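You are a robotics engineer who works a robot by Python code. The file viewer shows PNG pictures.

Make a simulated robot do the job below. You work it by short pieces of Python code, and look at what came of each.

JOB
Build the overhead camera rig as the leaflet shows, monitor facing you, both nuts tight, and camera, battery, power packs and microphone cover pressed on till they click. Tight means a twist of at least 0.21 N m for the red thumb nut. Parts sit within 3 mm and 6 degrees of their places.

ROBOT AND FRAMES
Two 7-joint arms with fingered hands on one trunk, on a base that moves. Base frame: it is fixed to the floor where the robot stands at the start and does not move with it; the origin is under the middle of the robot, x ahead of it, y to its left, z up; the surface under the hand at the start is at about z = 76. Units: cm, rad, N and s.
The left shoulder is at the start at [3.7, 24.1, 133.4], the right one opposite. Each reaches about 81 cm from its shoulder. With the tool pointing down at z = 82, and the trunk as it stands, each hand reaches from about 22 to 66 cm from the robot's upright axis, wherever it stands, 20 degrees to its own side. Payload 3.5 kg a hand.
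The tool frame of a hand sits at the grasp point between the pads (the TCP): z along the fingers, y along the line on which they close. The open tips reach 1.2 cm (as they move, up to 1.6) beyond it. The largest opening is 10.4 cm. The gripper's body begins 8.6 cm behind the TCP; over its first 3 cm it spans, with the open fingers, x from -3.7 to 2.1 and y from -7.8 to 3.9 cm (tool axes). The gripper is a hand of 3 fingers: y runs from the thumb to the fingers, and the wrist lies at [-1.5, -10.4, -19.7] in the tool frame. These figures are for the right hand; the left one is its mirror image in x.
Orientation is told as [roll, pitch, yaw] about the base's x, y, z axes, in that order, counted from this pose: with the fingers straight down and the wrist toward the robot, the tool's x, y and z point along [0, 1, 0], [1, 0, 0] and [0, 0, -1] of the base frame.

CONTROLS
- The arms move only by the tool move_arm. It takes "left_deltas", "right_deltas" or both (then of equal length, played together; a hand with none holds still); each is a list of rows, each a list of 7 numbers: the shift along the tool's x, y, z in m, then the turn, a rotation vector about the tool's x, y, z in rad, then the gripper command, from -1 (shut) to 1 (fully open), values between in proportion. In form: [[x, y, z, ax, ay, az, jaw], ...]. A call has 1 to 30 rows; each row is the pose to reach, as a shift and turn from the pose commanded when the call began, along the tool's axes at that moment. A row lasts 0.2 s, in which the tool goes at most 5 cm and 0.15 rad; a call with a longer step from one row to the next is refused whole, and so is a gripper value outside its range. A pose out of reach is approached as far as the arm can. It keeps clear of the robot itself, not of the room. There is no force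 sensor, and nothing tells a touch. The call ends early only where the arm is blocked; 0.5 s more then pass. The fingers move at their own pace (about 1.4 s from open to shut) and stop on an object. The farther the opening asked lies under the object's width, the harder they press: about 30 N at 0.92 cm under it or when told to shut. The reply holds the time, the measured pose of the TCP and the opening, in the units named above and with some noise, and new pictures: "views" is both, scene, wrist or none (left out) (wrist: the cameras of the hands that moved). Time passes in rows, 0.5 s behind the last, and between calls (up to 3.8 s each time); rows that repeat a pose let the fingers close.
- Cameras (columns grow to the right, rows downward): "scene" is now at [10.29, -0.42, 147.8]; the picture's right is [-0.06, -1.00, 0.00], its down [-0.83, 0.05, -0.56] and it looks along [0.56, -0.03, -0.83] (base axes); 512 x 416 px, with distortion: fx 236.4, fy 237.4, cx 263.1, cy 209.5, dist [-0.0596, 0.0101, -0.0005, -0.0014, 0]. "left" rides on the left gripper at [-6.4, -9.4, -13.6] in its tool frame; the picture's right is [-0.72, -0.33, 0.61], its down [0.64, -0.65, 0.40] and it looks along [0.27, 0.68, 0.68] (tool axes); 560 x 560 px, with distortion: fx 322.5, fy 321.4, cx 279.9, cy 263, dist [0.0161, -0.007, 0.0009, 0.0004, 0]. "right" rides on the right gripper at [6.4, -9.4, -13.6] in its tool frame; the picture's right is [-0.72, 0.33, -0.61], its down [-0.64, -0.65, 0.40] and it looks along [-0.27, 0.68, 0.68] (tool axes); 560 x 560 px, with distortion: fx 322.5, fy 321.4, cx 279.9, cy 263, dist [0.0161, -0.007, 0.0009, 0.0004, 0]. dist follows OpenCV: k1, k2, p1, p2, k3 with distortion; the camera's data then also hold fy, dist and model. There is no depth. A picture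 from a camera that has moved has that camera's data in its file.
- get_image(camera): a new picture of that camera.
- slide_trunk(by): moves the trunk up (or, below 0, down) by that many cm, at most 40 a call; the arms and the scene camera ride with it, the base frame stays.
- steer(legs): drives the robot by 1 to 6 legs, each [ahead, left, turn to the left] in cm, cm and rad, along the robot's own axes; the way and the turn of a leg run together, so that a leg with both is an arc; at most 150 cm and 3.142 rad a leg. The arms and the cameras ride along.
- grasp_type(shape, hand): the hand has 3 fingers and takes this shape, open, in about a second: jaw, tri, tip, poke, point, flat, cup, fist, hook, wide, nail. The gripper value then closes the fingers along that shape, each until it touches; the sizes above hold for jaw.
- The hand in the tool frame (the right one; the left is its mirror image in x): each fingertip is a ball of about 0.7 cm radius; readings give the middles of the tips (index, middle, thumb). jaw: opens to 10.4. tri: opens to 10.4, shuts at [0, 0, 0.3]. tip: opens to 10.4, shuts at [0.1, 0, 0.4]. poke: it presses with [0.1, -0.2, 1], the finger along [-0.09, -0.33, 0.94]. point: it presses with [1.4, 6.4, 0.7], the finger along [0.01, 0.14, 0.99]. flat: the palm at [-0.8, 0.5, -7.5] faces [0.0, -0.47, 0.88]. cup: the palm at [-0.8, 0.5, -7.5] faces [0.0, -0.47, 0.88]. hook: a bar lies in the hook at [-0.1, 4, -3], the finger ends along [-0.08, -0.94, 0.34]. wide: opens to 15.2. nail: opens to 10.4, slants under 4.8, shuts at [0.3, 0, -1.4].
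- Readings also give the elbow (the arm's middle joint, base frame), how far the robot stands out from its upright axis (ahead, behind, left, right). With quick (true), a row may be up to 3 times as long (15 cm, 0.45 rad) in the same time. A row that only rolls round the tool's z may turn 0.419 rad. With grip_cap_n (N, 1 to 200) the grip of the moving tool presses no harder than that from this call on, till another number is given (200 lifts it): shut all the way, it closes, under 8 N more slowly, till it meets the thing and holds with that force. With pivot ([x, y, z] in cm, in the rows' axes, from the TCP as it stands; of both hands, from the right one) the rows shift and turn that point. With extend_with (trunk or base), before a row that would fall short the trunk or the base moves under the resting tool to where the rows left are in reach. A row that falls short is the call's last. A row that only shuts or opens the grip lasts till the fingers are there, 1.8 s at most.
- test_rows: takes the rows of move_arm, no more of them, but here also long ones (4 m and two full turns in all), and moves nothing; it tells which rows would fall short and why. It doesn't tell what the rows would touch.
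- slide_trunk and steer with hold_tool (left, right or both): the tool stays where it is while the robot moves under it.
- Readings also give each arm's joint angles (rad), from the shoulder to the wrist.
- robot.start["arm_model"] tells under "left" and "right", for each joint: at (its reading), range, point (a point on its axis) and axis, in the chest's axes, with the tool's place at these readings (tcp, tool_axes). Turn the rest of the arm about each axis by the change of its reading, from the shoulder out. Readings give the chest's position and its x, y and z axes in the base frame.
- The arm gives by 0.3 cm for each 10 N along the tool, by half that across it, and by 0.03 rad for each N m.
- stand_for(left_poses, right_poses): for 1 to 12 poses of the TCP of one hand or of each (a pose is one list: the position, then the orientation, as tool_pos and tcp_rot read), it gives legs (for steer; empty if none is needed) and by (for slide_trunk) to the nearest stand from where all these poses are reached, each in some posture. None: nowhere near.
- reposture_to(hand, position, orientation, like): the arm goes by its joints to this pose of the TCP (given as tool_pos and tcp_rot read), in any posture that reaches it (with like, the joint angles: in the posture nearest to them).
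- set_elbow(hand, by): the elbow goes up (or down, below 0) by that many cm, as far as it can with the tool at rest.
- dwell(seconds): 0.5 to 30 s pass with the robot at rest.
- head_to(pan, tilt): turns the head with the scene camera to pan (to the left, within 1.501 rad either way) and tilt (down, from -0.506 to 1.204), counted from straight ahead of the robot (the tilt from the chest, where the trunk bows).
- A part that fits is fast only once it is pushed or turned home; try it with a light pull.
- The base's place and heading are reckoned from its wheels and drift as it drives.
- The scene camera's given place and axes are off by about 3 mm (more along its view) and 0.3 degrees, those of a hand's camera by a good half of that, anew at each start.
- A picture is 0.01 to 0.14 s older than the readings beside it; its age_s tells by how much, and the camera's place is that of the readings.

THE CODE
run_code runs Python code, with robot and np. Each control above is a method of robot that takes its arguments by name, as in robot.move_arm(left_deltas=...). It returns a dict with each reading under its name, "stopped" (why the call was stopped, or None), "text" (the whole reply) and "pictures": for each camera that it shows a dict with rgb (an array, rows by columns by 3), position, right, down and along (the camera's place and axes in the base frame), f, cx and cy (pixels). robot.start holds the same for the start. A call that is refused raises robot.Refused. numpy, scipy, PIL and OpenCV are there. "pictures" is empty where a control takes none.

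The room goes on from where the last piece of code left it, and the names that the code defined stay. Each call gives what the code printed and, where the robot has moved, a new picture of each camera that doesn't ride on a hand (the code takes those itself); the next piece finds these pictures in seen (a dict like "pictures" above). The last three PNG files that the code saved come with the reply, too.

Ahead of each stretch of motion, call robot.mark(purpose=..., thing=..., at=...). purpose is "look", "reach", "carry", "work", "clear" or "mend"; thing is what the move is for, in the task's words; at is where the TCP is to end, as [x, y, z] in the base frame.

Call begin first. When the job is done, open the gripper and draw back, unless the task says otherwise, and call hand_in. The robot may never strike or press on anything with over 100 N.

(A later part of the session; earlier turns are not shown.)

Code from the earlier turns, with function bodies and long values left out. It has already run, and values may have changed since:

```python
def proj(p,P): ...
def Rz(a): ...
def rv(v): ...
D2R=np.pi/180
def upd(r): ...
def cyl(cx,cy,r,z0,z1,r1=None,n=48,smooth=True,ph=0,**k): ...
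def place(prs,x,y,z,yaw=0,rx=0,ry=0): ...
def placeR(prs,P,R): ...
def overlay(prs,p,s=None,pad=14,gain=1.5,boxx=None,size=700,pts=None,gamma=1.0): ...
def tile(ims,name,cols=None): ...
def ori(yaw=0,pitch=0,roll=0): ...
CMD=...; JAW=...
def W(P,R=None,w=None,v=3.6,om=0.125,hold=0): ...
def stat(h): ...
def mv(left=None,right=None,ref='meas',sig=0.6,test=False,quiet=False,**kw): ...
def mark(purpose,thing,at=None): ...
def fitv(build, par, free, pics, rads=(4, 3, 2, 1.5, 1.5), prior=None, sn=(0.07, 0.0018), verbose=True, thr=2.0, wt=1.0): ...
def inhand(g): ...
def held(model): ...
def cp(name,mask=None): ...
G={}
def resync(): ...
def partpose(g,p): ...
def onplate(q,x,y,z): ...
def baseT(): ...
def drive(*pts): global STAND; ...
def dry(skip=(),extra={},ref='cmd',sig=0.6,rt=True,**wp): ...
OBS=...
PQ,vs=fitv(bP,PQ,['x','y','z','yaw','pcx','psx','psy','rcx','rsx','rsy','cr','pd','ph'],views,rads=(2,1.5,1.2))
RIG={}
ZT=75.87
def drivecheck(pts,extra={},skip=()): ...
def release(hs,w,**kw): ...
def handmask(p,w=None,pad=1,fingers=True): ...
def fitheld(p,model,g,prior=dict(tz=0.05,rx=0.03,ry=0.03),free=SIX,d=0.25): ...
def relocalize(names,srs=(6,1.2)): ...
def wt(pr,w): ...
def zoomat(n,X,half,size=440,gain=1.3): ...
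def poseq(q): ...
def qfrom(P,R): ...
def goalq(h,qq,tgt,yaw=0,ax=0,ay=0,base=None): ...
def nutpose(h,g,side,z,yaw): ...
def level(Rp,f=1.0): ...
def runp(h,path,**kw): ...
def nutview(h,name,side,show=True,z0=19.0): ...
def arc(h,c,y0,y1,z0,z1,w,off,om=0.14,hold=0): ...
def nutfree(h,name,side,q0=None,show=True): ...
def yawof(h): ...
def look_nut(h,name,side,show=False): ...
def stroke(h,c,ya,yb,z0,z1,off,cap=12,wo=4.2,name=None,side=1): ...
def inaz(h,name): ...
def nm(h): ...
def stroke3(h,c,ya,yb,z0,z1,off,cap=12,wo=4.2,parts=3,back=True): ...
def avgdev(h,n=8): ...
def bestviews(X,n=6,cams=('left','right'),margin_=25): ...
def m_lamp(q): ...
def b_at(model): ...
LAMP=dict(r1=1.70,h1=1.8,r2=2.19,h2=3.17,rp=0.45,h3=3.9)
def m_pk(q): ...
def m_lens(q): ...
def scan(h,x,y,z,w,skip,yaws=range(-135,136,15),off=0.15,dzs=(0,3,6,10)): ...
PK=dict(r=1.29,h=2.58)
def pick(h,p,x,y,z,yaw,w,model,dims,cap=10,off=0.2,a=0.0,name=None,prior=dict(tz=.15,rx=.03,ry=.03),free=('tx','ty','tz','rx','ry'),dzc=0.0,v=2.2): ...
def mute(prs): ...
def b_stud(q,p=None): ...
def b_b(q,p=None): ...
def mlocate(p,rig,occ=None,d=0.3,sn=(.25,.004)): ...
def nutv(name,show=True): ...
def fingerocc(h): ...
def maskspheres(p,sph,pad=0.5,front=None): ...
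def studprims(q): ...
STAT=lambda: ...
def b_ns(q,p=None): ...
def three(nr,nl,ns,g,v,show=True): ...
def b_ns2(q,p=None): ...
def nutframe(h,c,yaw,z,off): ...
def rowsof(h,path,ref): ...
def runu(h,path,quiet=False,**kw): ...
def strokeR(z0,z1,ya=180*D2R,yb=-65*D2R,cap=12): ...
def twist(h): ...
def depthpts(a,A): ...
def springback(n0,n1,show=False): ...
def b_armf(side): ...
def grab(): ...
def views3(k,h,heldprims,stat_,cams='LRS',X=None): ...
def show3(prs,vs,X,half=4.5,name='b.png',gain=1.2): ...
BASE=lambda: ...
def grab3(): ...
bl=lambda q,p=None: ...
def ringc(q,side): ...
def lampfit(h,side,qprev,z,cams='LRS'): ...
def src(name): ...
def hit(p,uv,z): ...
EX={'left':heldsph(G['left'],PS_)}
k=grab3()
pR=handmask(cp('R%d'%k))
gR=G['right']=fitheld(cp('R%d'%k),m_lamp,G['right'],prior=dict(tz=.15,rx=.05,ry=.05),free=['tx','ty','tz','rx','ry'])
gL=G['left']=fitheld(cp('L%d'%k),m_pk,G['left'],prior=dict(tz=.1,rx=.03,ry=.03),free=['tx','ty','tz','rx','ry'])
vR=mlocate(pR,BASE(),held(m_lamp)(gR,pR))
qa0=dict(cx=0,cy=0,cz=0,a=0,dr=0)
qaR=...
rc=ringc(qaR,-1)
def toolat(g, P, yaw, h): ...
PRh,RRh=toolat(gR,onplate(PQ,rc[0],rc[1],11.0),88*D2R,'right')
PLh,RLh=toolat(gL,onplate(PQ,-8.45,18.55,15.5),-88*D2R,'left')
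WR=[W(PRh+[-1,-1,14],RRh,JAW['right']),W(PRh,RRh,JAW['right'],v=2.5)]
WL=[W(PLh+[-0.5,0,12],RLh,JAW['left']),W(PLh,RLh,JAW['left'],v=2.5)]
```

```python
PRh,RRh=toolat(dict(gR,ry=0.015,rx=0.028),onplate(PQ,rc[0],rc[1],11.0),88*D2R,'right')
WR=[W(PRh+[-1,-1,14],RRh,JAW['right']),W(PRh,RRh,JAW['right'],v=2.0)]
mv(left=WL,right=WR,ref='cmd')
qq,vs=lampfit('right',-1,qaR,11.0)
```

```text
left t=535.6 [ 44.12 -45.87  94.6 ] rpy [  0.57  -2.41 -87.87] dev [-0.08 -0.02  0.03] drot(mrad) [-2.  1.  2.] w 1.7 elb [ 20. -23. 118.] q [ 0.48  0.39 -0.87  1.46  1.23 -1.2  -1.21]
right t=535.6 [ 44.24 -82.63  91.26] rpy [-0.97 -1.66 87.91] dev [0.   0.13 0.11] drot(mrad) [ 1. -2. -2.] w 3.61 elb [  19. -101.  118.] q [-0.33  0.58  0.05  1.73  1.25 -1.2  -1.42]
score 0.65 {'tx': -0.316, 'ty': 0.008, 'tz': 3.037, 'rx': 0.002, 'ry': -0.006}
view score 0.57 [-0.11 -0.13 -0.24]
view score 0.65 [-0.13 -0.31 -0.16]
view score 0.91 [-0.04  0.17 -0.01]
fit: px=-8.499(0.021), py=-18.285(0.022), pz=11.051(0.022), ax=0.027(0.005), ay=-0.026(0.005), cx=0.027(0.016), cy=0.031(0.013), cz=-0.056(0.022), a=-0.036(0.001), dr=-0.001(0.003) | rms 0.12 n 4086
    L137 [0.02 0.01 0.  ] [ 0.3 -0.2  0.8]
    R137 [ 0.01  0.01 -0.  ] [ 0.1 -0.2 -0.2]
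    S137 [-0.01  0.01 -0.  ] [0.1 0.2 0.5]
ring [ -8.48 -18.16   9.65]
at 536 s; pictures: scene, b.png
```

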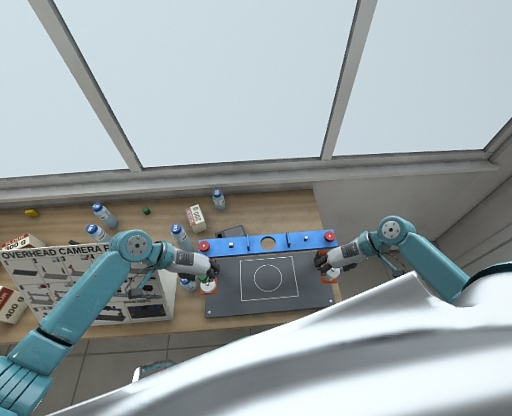

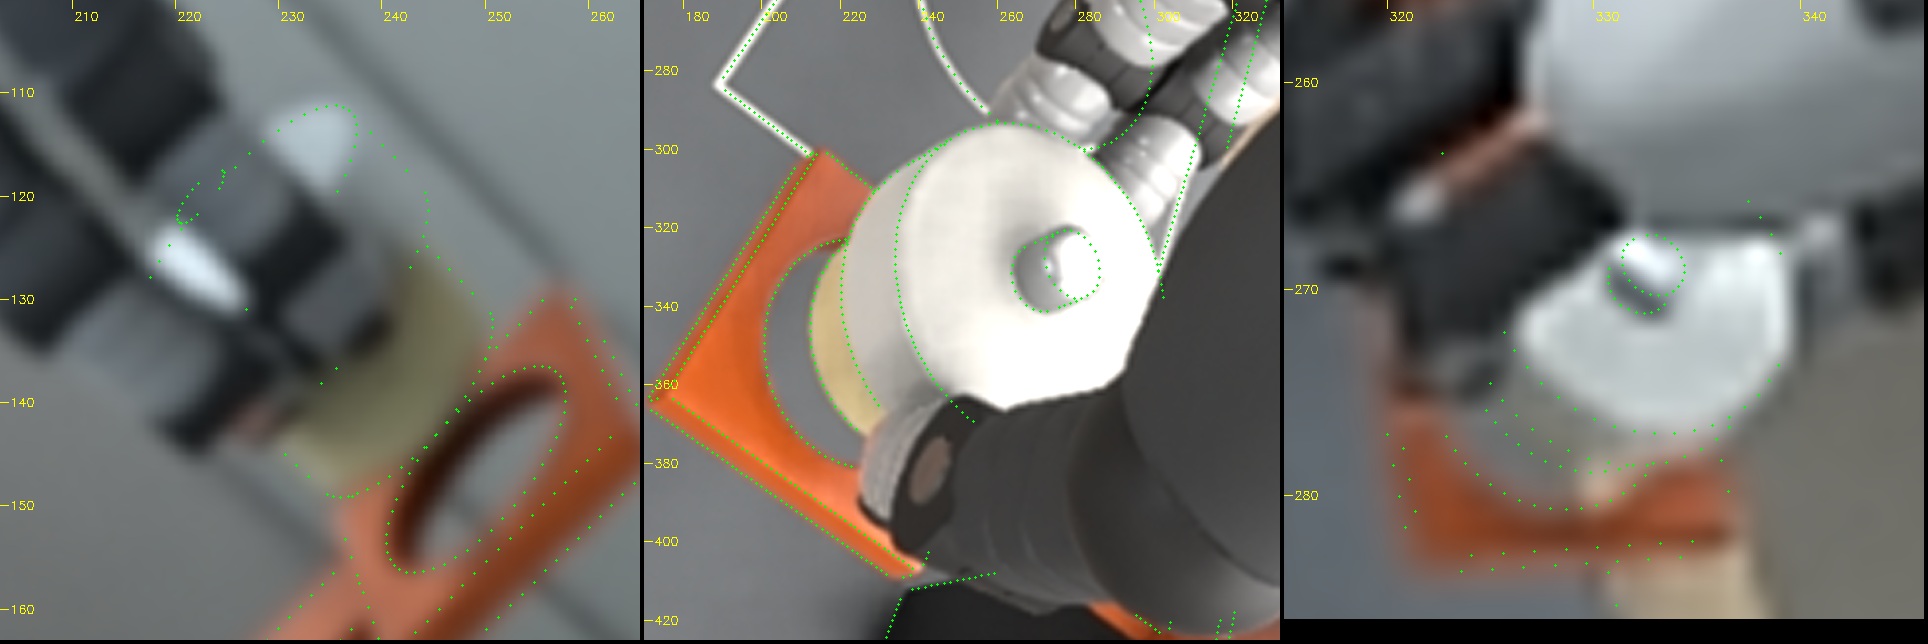

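```python
rc=ringc(qq,-1); w=JAW['right']
P1,R1=goalq('right',qq,[rc[0],rc[1],10.3],yaw=qq['az']); P2,_=goalq('right',qq,[rc[0],rc[1],9.0],yaw=qq['az'])
runp('right',[(P1+[0,0,0.3],R1,w),(P1,R1,w),(P1,R1,w),(P1*0.6+P2*0.4,R1,w),(P1*0.3+P2*0.7,R1,w),(P2,R1,w)])
qq,vs=lampfit('right',-1,qq,9.0)
```

```text
right t=537.3 [ 44.28 -82.46  89.23] rpy [ 0.52 -0.17 87.85] dev [-0.05  0.09  0.13] drot(mrad) [ 3. -1. -2.] w 3.58 elb [  20. -100.  118.] q [-0.28  0.56 -0.    1.66  1.22 -1.19 -1.43]
score 0.59 {'tx': -0.347, 'ty': 0.057, 'tz': 3.083, 'rx': -0.004, 'ry': -0.013}
view score 0.57 [-0.13 -0.14 -0.25]
view score 0.65 [-0.1  -0.1  -0.07]
view score 0.91 [-0.03  0.17 -0.01]
fit: px=-8.500(0.027), py=-18.144(0.030), pz=9.103(0.024), ax=-0.010(0.007), ay=0.018(0.008), cx=-0.001(0.016), cy=0.025(0.012), cz=-0.050(0.018), a=-0.033(0.001), dr=0.003(0.002) | rms 0.11 n 4002
    L138 [0.02 0.01 0.  ] [ 0.4 -0.3  1. ]
    R138 [0.   0.02 0.  ] [ 0.7  0.1 -0.4]
    S138 [-0.01  0.01 -0.  ] [0.  0.2 0.6]
ring [ -8.51 -18.19   9.69]
at 537 s; pictures: scene, b.png
```

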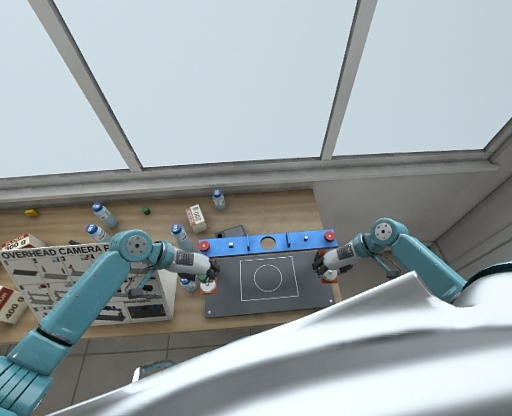

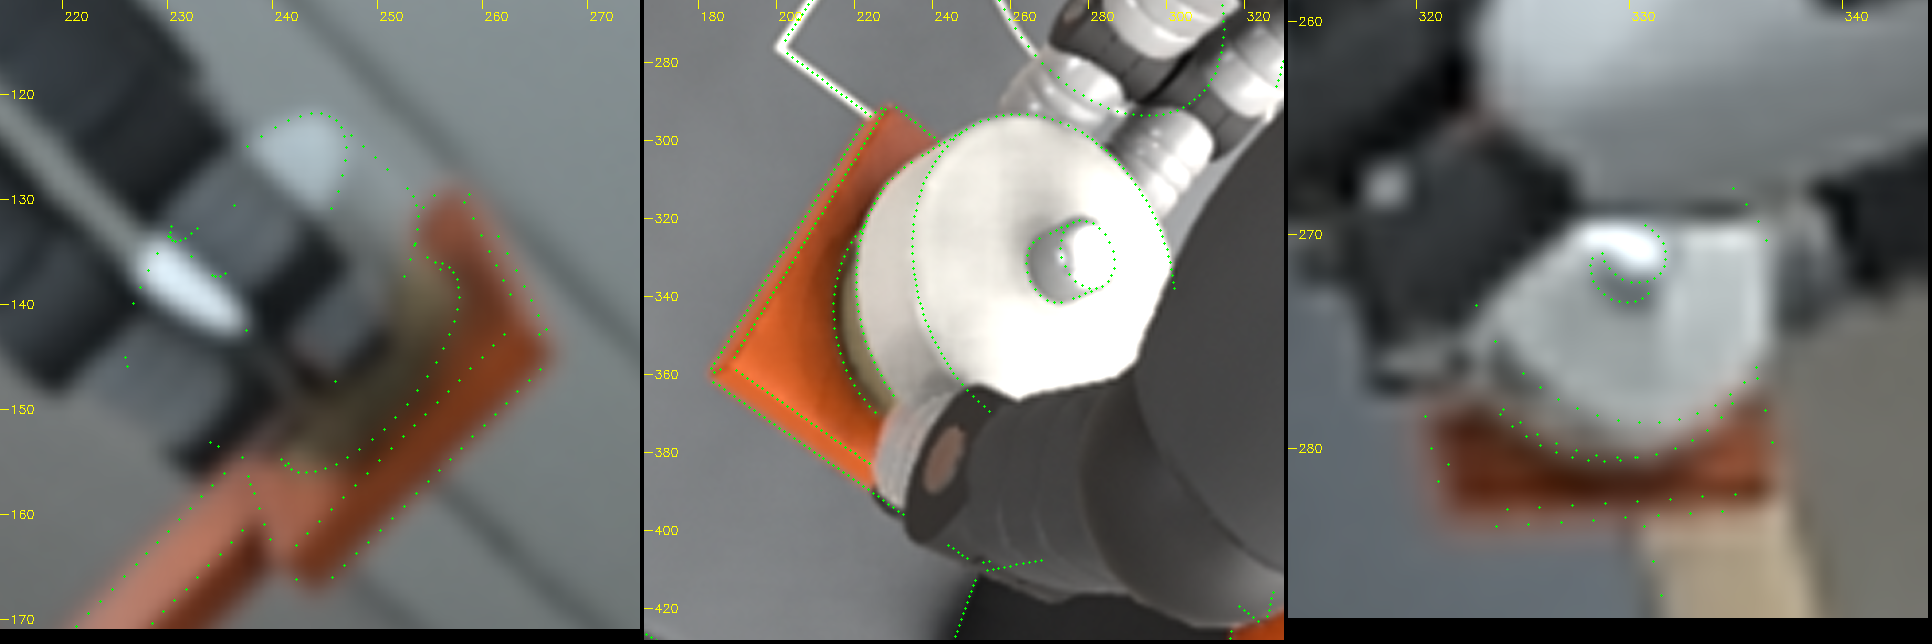

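```python
Pc,Rc=CMD['right']; d=Rz(PQ['yaw'])@np.array([0.0,-0.42,0]); Pt=Pc+d+[0,0,-1.15]
runp('right',[(Pc+d*0.35+[0,0,-0.35],Rc,w),(Pc+d*0.75+[0,0,-0.7],Rc,w),(Pc+d+[0,0,-1.0],Rc,w),(Pt,Rc,w)])
qq,vs=lampfit('right',-1,qq,8.0)
```

```text
right t=538.4 [ 44.25 -82.89  88.09] rpy [ 0.63 -0.23 87.85] dev [-0.07  0.08  0.14] drot(mrad) [ 4.  1. -2.] w 3.5 elb [ 20. -99. 117.] q [-0.27  0.56 -0.01  1.6   1.22 -1.17 -1.47]
score 0.62 {'tx': -0.352, 'ty': 0.023, 'tz': 3.067, 'rx': -0.005, 'ry': -0.034}
view score 0.58 [-0.07 -0.13 -0.18]
view score 0.65 [-0.04 -0.21 -0.09]
view score 0.92 [ 0.12 -0.01  0.12]
fit: px=-8.471(0.031), py=-18.600(0.027), pz=7.954(0.021), ax=-0.006(0.006), ay=-0.025(0.008), cx=-0.033(0.018), cy=0.051(0.013), cz=-0.038(0.018), a=-0.028(0.002), dr=0.015(0.003) | rms 0.11 n 3864
    L139 [ 0.01  0.01 -0.  ] [ 0.5 -0.2  0.5]
    R139 [-0.    0.01  0.01] [ 0.4  0.3 -0.1]
    S139 [-0.01  0.01  0.01] [ 0.1  0.  -0.2]
ring [ -8.53 -18.21   9.81]
at 538 s; pictures: scene, b.png
```

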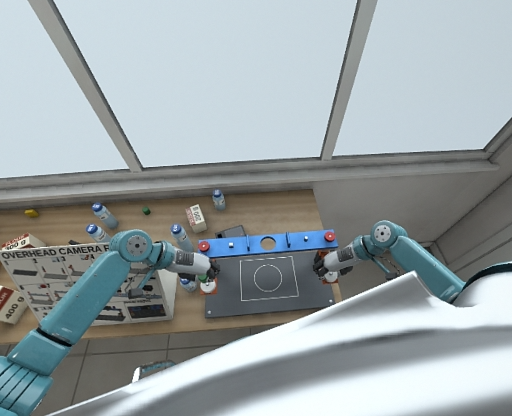

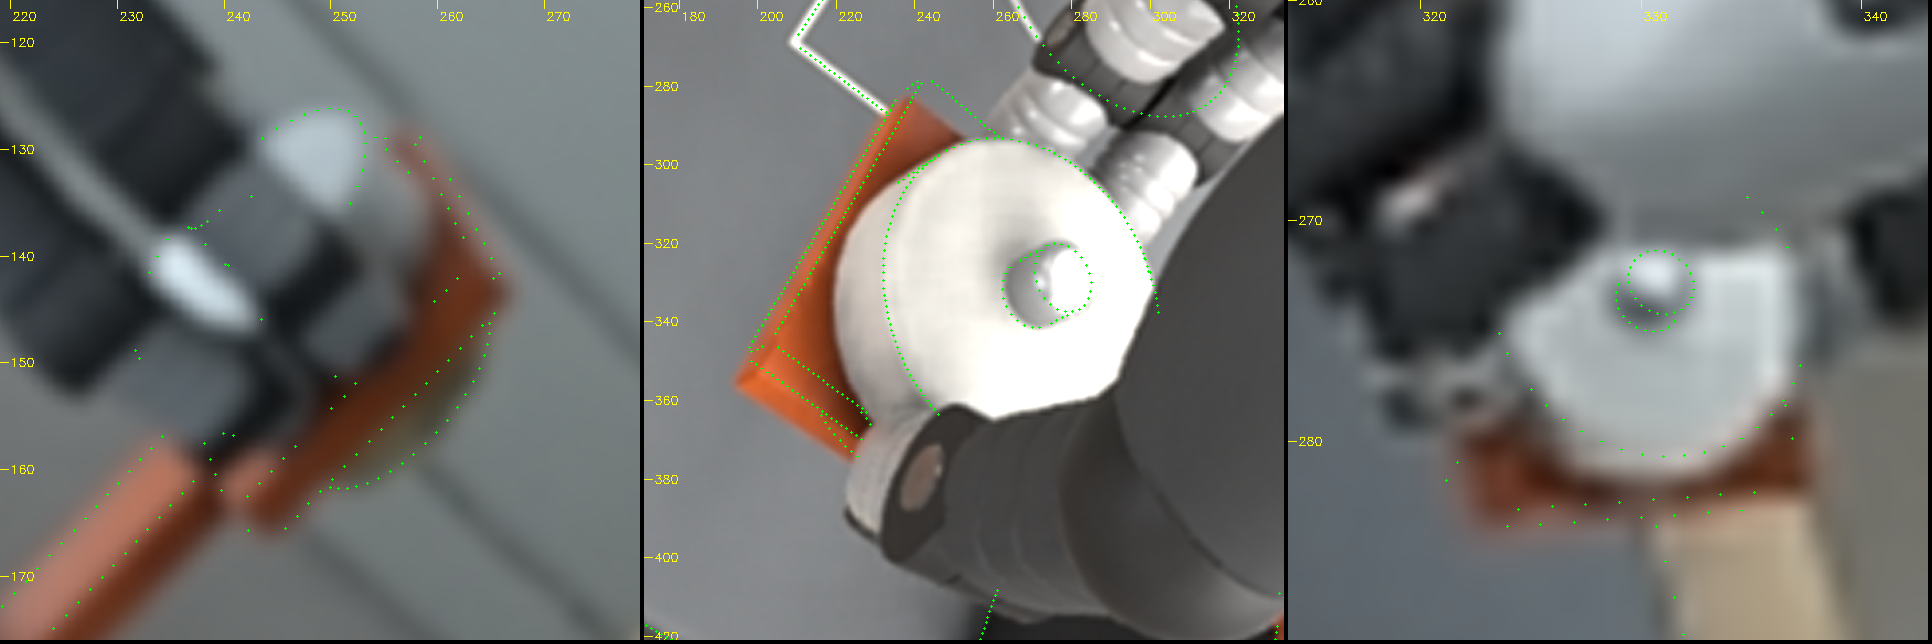

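```python
bl=lambda q,p=None: BASE()+[wt(x,3) for x in b_armf(-1)(q)+placeR(m_lamp(LAMP),*poseq(q))]
qq,vs=fitv(bl,dict(qq,a=0.003,cy=0,cx=0,dr=0,cz=-0.05),['px','py','pz','ax','ay','cx','cy','cz','a','dr'],vs,rads=(4,3,2,1.5,1.2),sn=(.1,.002),wt=.3,prior=dict(ax=.05,ay=.05,cx=.1,cy=.1,cz=.1,dr=.02))
print(ringc(qq,-1)); show3(bl(qq),vs,onplate(PQ,-8.5,-18.5,9.5))
```

```text
fit: px=-8.474(0.026), py=-18.572(0.026), pz=7.947(0.020), ax=-0.001(0.006), ay=-0.021(0.007), cx=0.018(0.016), cy=0.034(0.012), cz=-0.044(0.018), a=-0.002(0.001), dr=-0.002(0.003) | rms 0.11 n 3901
    L139 [-0.    0.    0.01] [-0.   0.1  0.3]
    R139 [ 0.01 -0.01 -0.01] [-0.2 -0.3  0.1]
    S139 [-0.01  0.    0.  ] [-0.   0.3  0.2]
[ -8.5  -18.45   9.66]
at 538 s; pictures: b.png
```

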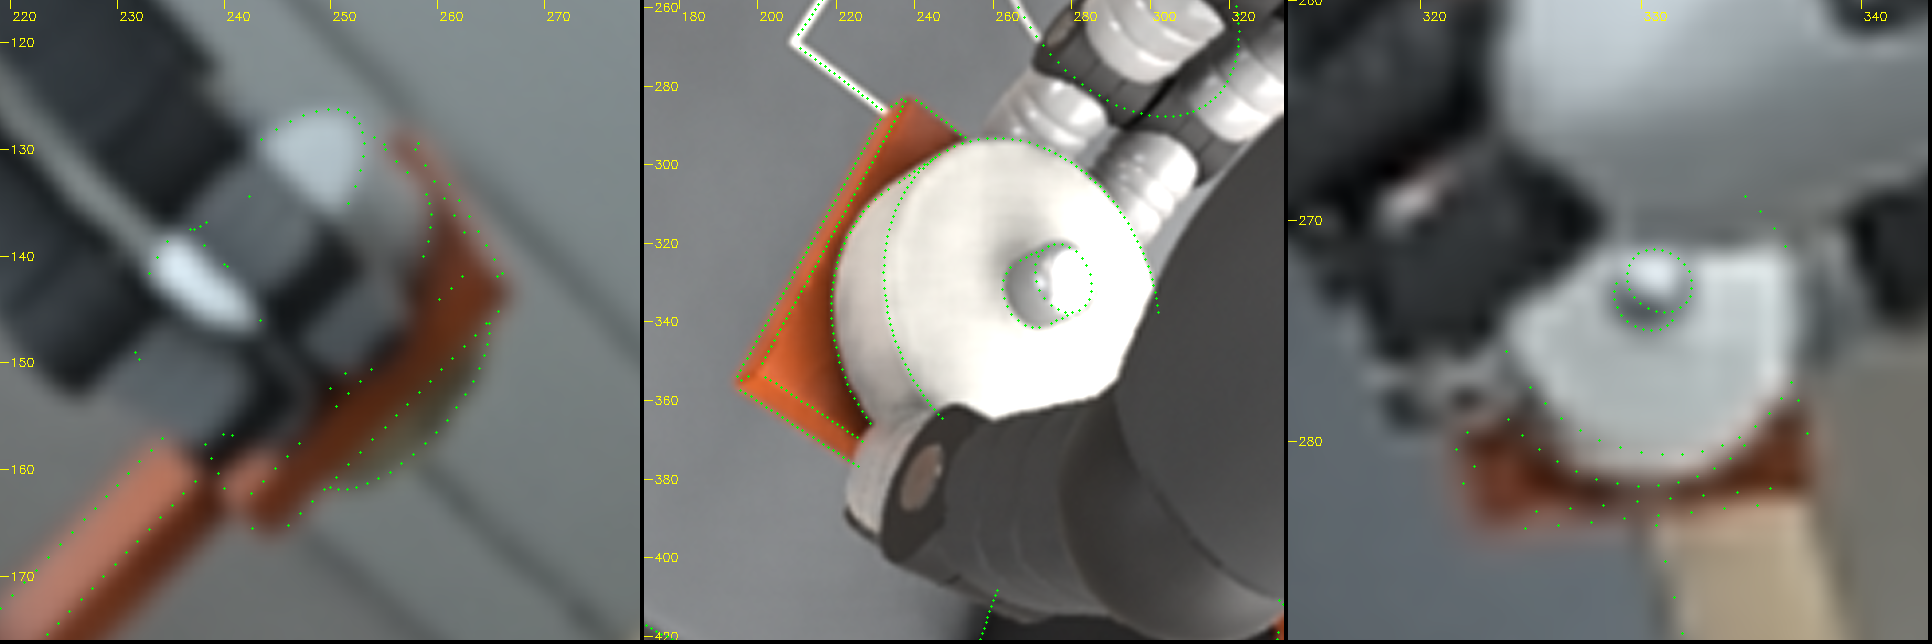

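```python
RIG['lampR']=OBS['lampR']=place(m_lamp(LAMP),*onplate(PQ,-8.49,-18.52,7.87))
EX.pop('right',None)
Pc,Rc=CMD['right']
Rv=np.array([42.5,-72,95.0])
WR=[W(Pc+[0,0,5.5],Rc,5.6,v=2.5),W(Rv,ori(88*D2R),4.2)]
mark('clear','right lamp',Rv)
release(['right'],5.6)
dry(right=WR,extra=EX,skip=('lampR','armR'))
```

```text
right t=539.9 [ 44.27 -82.91  88.09] rpy [ 0.63 -0.17 87.85] dev [-0.06  0.06  0.14] drot(mrad) [ 3.  1. -2.] w 5.64 elb [ 20. -99. 117.] q [-0.27  0.56 -0.01  1.6   1.22 -1.17 -1.47]
right n 7 end [ 42.5 -72.   95. ] rpy [ 0.  0. 88.] ikerr 0.00 q [-0.25  0.48 -0.16  1.99  0.95 -1.26 -1.03] elb [ 20. -97. 116.] | rbridge 2.8(knuckle@0), postR 3.1(finger@0), nutR 3.4(back@0)
arm-arm 16.0
every row is in reach
at 540 s; pictures: scene
```

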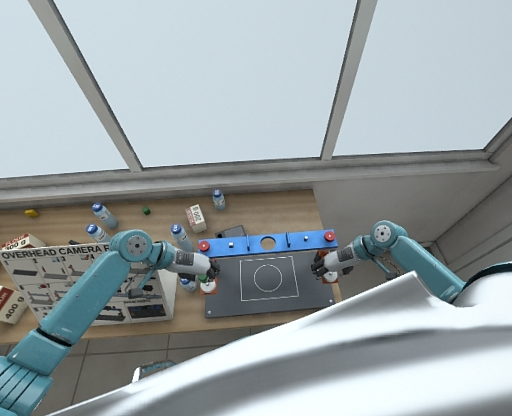

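```python
def b_lampf(q): return placeR(m_lamp(LAMP),onplate(PQ,q['lx'],q['ly'],q['lz']),rv([q.get('lax',0),q.get('lay',0),0]))
def packfit(h,side,qprev,z,cams='LRS',k=None,half=3.5):
    k=k or grab3(); p=cp(h[0].upper()+str(k)); g=G[h]=fitheld(p,m_pk,G[h],prior=dict(tz=.1,rx=.03,ry=.03),free=['tx','ty','tz','rx','ry'],d=0.15)
    X=onplate(PQ,-8.5,18.5*side,z)
    vs=views3(k,h,held(m_pk)(g,p)+b_armf(side)(qprev)+b_lampf(qprev),BASE(),X=X,cams=cams)
    q0=dict(qprev,**qfrom(*partpose(g,vs[cams.index(h[0].upper())])))
    bl=lambda q,p=None: BASE()+[wt(x,3) for x in b_armf(side)(q)+b_lampf(q)+placeR(m_pk(PK),*poseq(q))]
    qq,vs=fitv(bl,q0,['px','py','pz','ax','ay','lx','ly','lz','cx','cy','cz','a','dr'],vs,rads=(5,4,3,2,1.5,1.2),sn=(.1,.002),wt=.3,prior=dict(ax=.03,ay=.03,cx=.1,cy=.1,cz=.1,dr=.02))
    print('ring',ringc(qq,side),'pack-lamp',np.array([qq['px']-qq['lx'],qq['py']-qq['ly'],qq['pz']-qq['lz']-LAMP['h2']])); show3(bl(qq),vs,X,half=half); return qq,vs
PLh2=CMD['left'][0]+[0,0,-2.9]
mv(left=[W(PLh2,CMD['left'][1],JAW['left'],v=0.6)],right=WR,ref='cmd')
qL,vs=packfit('left',1,dict(cx=0.05,cy=0,cz=-0.05,a=-0.011,dr=0,lx=-8.45,ly=18.55,lz=7.87),12.0)
```

```text
left t=541.8 [ 44.14 -45.85  91.63] rpy [  0.57  -2.41 -87.87] dev [-0.05 -0.   -0.04] drot(mrad) [-2.  1.  2.] w 1.69 elb [ 20. -25. 117.] q [ 0.47  0.35 -0.88  1.36  1.23 -1.15 -1.29]
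right t=541.8 [ 42.54 -71.96  95.1 ] rpy [ 0.11  0.17 87.79] dev [0.04 0.04 0.1 ] drot(mrad) [-3.  2. -4.] w 4.24 elb [ 19. -96. 116.] q [-0.25  0.46 -0.15  2.    0.94 -1.28 -1.03]
score 0.61 {'tx': 0.483, 'ty': 0.121, 'tz': 1.985, 'rx': 0.021, 'ry': -0.027}
view score 0.56 [ 0.04 -0.1  -0.1 ]
view score 0.91 [-0.18 -0.23 -0.03]
view score 0.88 [-0.17 -0.    0.15]
fit: px=-8.410(0.022), py=18.467(0.028), pz=12.880(0.023), ax=-0.034(0.009), ay=0.011(0.006), lx=-8.439(0.017), ly=18.633(0.012), lz=7.882(0.018), cx=0.079(0.017), cy=0.003(0.014), cz=-0.085(0.023), a=-0.014(0.002), dr=0.004(0.003) | rms 0.11 n 3783
    L140 [ 0.02 -0.01 -0.01] [-0.2 -0.5  0.4]
    R140 [-0.    0.01 -0.01] [0.2 0.3 0.5]
    S140 [0.02 0.03 0.04] [ 0.2  0.1 -0.7]
ring [-8.43 18.63  9.67] pack-lamp [ 0.03 -0.17  1.83]
at 542 s; pictures: scene, b.png
```

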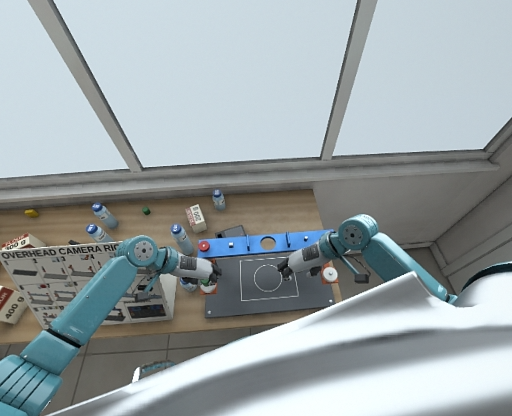

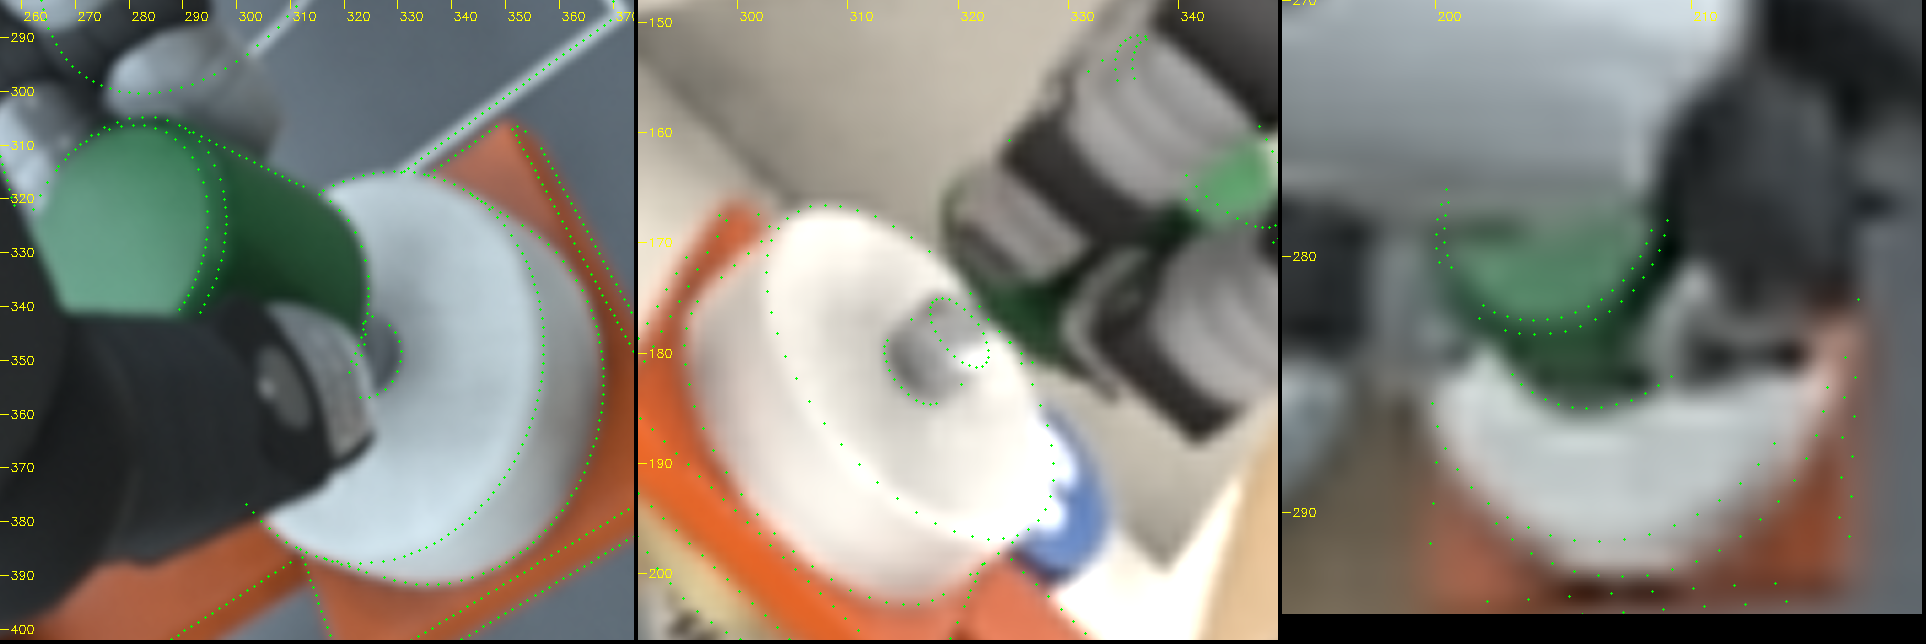

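```python
w=JAW['left']; top=qL['lz']+LAMP['h2']
mark('carry','green power pack',onplate(PQ,qL['lx'],qL['ly'],top+1.8))
q_=dict(qL,ax=-0.037,ay=0.002)
P1,R1=goalq('left',q_,[qL['lx'],qL['ly'],top+1.1],yaw=qL['az']); P2,_=goalq('left',q_,[qL['lx'],qL['ly'],top+0.3],yaw=qL['az'])
runp('left',[(P1+[0,0,0.3],R1,w),(P1,R1,w),(P1,R1,w),(P1*0.6+P2*0.4,R1,w),(P1*0.3+P2*0.7,R1,w),(P2,R1,w)])
G['left'].update(tx=0.35,ty=0.0,tz=1.78,rx=0,ry=0)
qL2,vs=packfit('left',1,qL,11.5)
```

```text
left t=543.3 [ 44.05 -45.78  90.39] rpy [  0.8   -0.34 -87.87] dev [-0.12 -0.03  0.24] drot(mrad) [-3.  0.  2.] w 1.72 elb [ 20. -25. 117.] q [ 0.47  0.34 -0.9   1.32  1.2  -1.13 -1.3 ]
score 0.58 {'tx': 0.418, 'ty': 0.059, 'tz': 1.847, 'rx': 0.011, 'ry': -0.032}
view score 0.59 [ 0.2   0.03 -0.06]
view score 0.90 [-0.11 -0.17 -0.1 ]
view score 0.87 [0.02 0.17 0.03]
fit: px=-8.421(0.022), py=18.654(0.030), pz=11.431(0.031), ax=-0.007(0.010), ay=0.021(0.006), lx=-8.397(0.017), ly=18.698(0.015), lz=7.536(0.020), cx=0.101(0.017), cy=0.004(0.014), cz=-0.110(0.022), a=-0.015(0.002), dr=-0.028(0.003) | rms 0.11 n 3651
    L141 [-0.01 -0.   -0.01] [-0.1  0.3 -0.2]
    R141 [ 0.01 -0.01  0.  ] [-0.4  0.2  0.9]
    S141 [ 0.01  0.01 -0.  ] [-0.1  0.  -0.8]
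ring [-8.43 18.63  9.37] pack-lamp [-0.02 -0.04  0.73]
at 543 s; pictures: scene, b.png
```

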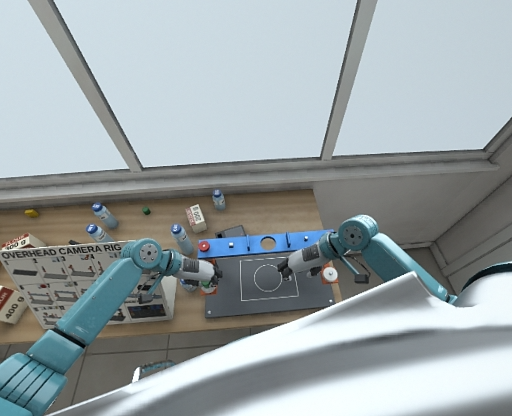

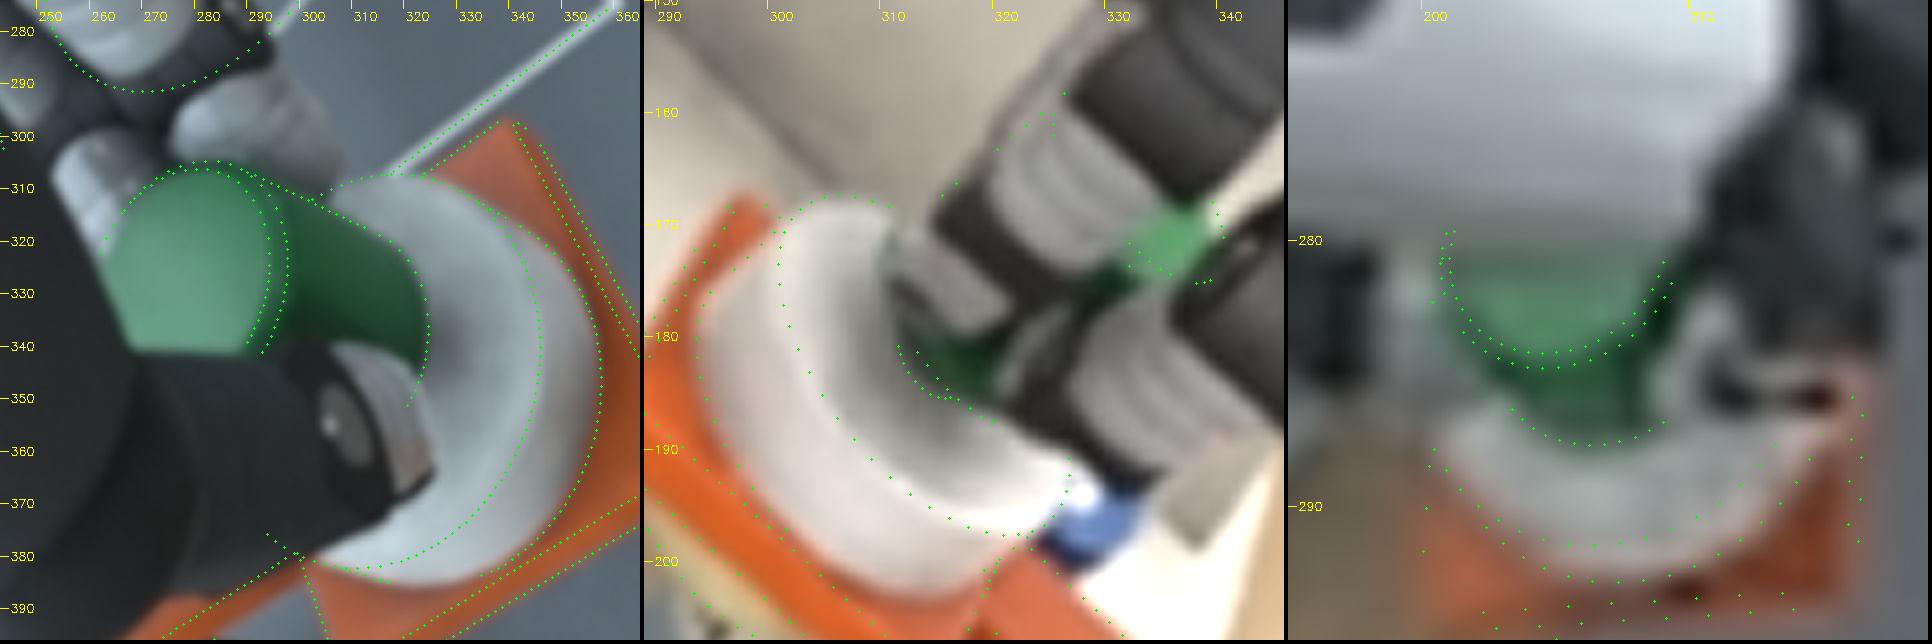

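```python
Xp=onplate(PQ,-8.44,18.63,11.5)
ims=[zoomat('L128',Xp,1.3,size=480,gain=1.0),zoomat('R140',Xp,1.5,size=480,gain=1.0),zoomat('R129',Xp,1.5,size=480,gain=1.0),zoomat('L137',Xp,1.5,size=480,gain=1.0)]
Xk=np.array([82.0,-16.18,ZT+1.3]); bv=bestviews(Xk,4); print(bv)
ims+=[zoomat(bv[0],Xk,2.3,size=480),zoomat(bv[1],Xk,2.3,size=480),zoomat('L131',np.array([54.23,31.06,ZT+1.3]),2.3,size=480,gain=1.8),zoomat('R134',np.array([81.5,-25.5,ZT+3.6]),1.3,size=480,gain=0.9)]
tile(ims,'a.png',cols=4)
```

```text
['R25', 'R24', 'R135', 'R134']
at 543 s; pictures: a.png
```

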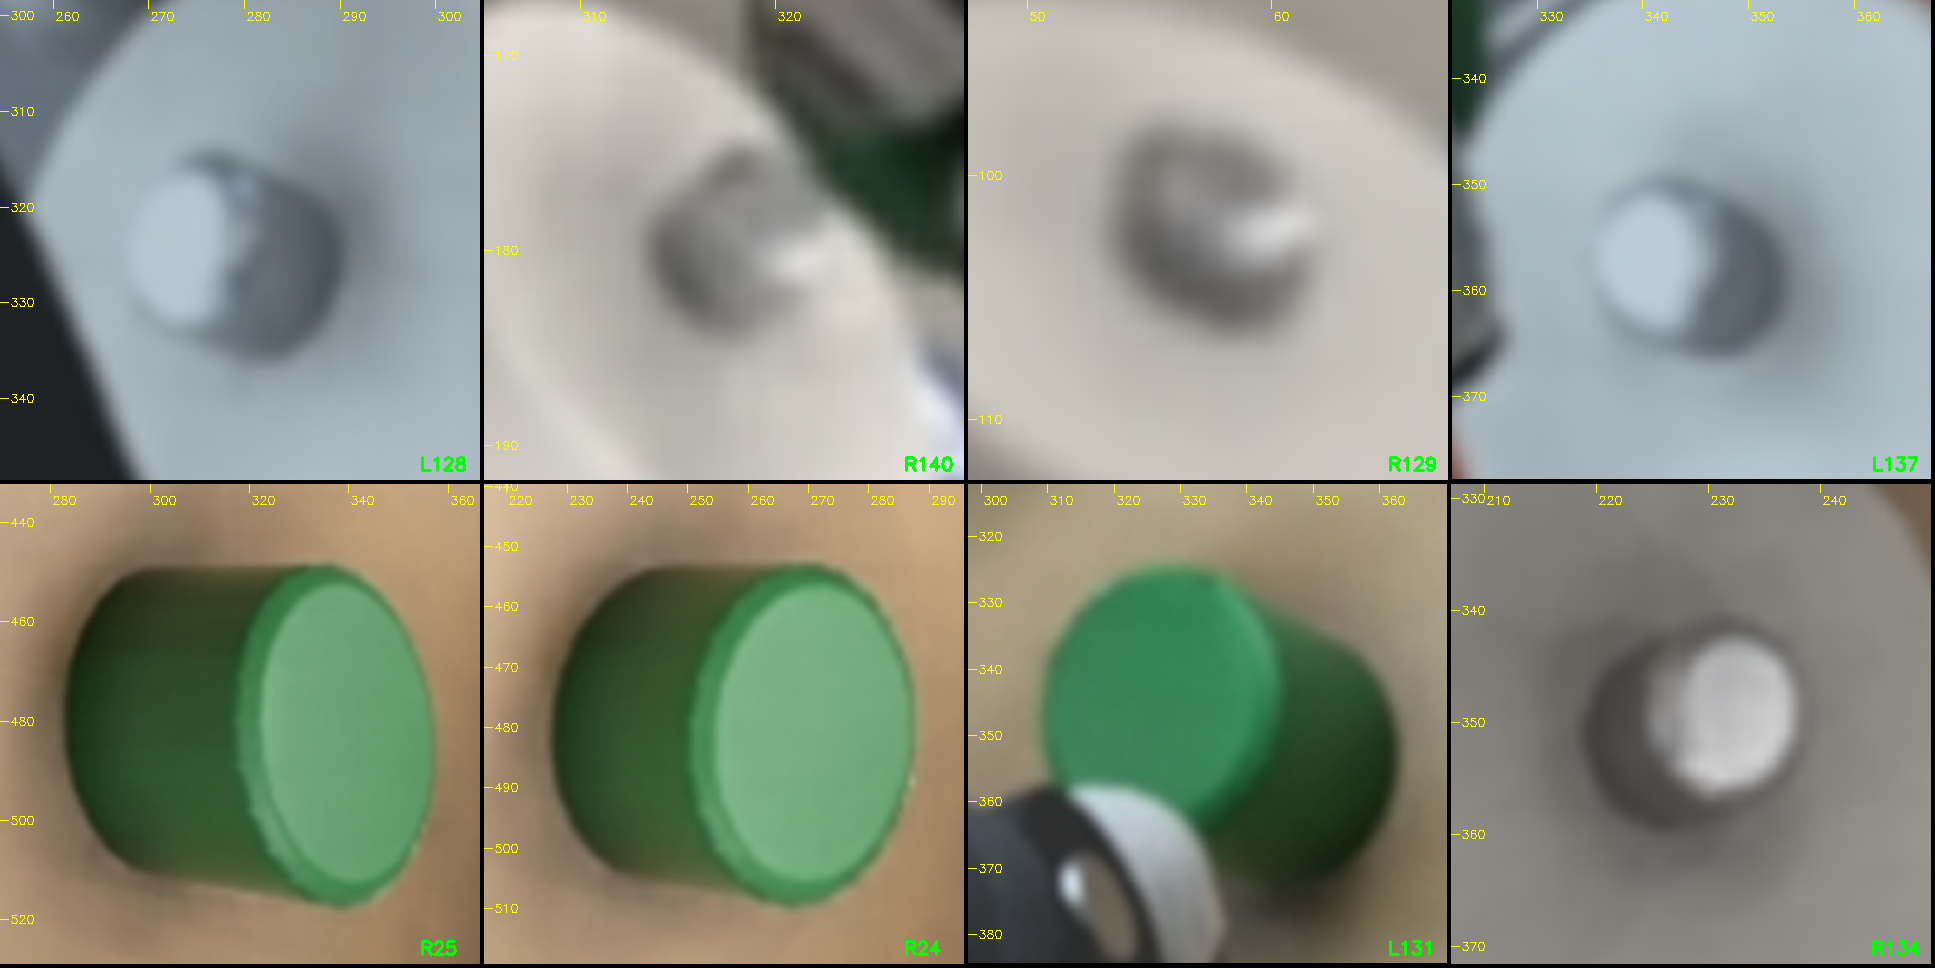

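```python
def m_pk2(q): return [cyl(0,0,q['r'],0,q['h']-q['c2'],use='bvt'),cyl(0,0,q['r'],q['h']-q['c2'],q['h'],q['r']-q['c'],use='t')]
vv=[handmask(cp(n)) for n in ['R25','R24','R135','R134']]
qd,vv=fitv(b_at(m_pk2),dict(PK,x=82.1,y=-16.1,c=.12,c2=.12),['x','y','r','h','c','c2'],vv,sn=(.12,.001),rads=(5,4,3,2,1.5,1.2))
ims=[overlay(b_at(m_pk2)(qd),v,size=480,pad=8,gain=1.2) for v in vv]
def m_lamp2(q): return [cyl(0,0,q['r1'],0,q['h1']),cyl(0,0,q['r2'],q['h1'],q['h2']),cyl(0,0,q['rp'],q['h2'],q['h3']-q['pc2'],n=24,use='bv'),cyl(0,0,q['rp'],q['h3']-q['pc2'],q['h3'],q['rp']-q['pc'],n=24,use='t')]
Xl=np.array([81.5,-25.5,ZT+2]); bv=bestviews(Xl,6); print(bv)
v2=[handmask(cp(n)) for n in bv[:4]]
ld,v2=fitv(b_at(m_lamp2),dict(LAMP,x=81.52,y=-25.45,pc=.08,pc2=.08),['x','y','r1','r2','h1','h2','h3','rp','pc'],v2,sn=(.12,.001),rads=(5,4,3,2,1.5,1.2))
ims+=[overlay(b_at(m_lamp2)(ld),v,size=480,pad=8,gain=1.0) for v in v2]
tile(ims,'a.png',cols=4)
```

```text
fit: x=82.077(0.069), y=-16.092(0.073), r=1.279(0.005), h=2.585(0.012), c=0.156(0.004), c2=0.157(0.007) | rms 0.20 n 522
    R25 [-0.03  0.    0.  ] [ 0.3 -0.   0.3]
    R24 [-0.04  0.02  0.05] [0.2 0.2 0. ]
    R135 [-0.03 -0.01 -0.03] [-0.  -0.1 -0. ]
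    R134 [ 0.1  -0.01 -0.01] [-0.   0.2 -0. ]
['R135', 'R20', 'R134', 'R19', 'R18', 'R36']
fit: x=81.605(0.069), y=-25.374(0.068), r1=1.711(0.010), r2=2.193(0.008), h1=1.815(0.015), h2=3.187(0.016), h3=3.935(0.019), rp=0.458(0.007), pc=0.026(0.009) | rms 0.23 n 793
    R135 [-0.1   0.12 -0.06] [-0.  -0.3  0.2]
    R20 [-0.09  0.02  0.1 ] [-0.   0.4 -0.3]
    R134 [ 0.13 -0.05  0.02] [0.2 0.3 0. ]
    R19 [ 0.05 -0.06 -0.  ] [ 0.2  0.4 -0.1]
at 543 s; pictures: a.png
```

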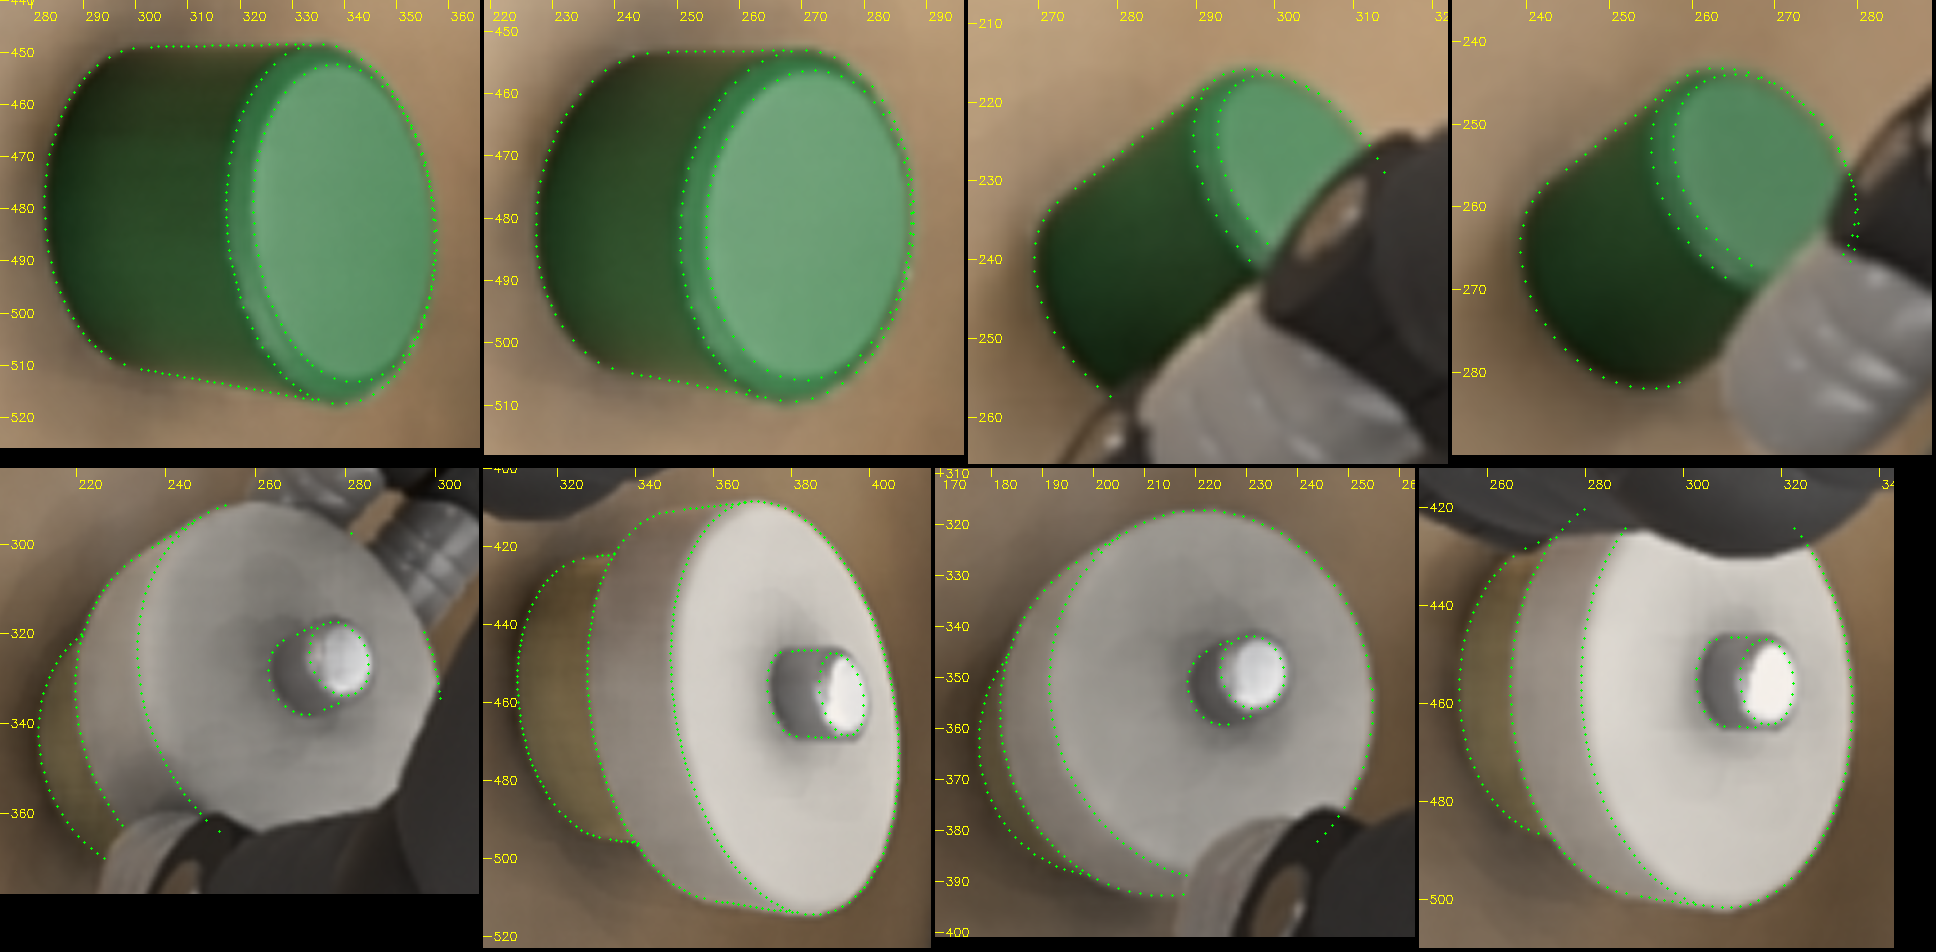

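```python
ld,v2=fitv(b_at(m_lamp2),dict(ld,pc=.1,pc2=.1,h3=4.08,rp=0.48),['x','y','r1','r2','h1','h2','h3','rp','pc'],v2,sn=(.05,.001),rads=(1.5,1.2,1.0),prior=dict(pc=.02))
ims=[]
for v in v2:
    u_,v_=proj(v,np.array([ld['x'],ld['y'],ZT+3.6])); ims.append(overlay(b_at(m_lamp2)(ld),v,boxx=(int(u_-20),int(v_-20),int(u_+20),int(v_+20)),size=480,gain=0.9))
tile(ims,'a.png',cols=4)
```

```text
fit: x=81.615(0.031), y=-25.372(0.031), r1=1.712(0.009), r2=2.196(0.004), h1=1.816(0.014), h2=3.185(0.012), h3=4.030(0.014), rp=0.451(0.007), pc=0.086(0.008) | rms 0.20 n 796
    R135 [ 0.01 -0.    0.01] [ 0.  -0.1  0.1]
    R20 [-0.01  0.   -0.  ] [-0.1  0.5 -0.3]
    R134 [-0. -0.  0.] [ 0.1  0.3 -0.1]
    R19 [-0.   -0.   -0.01] [ 0.   0.3 -0.1]
at 543 s; pictures: a.png
```

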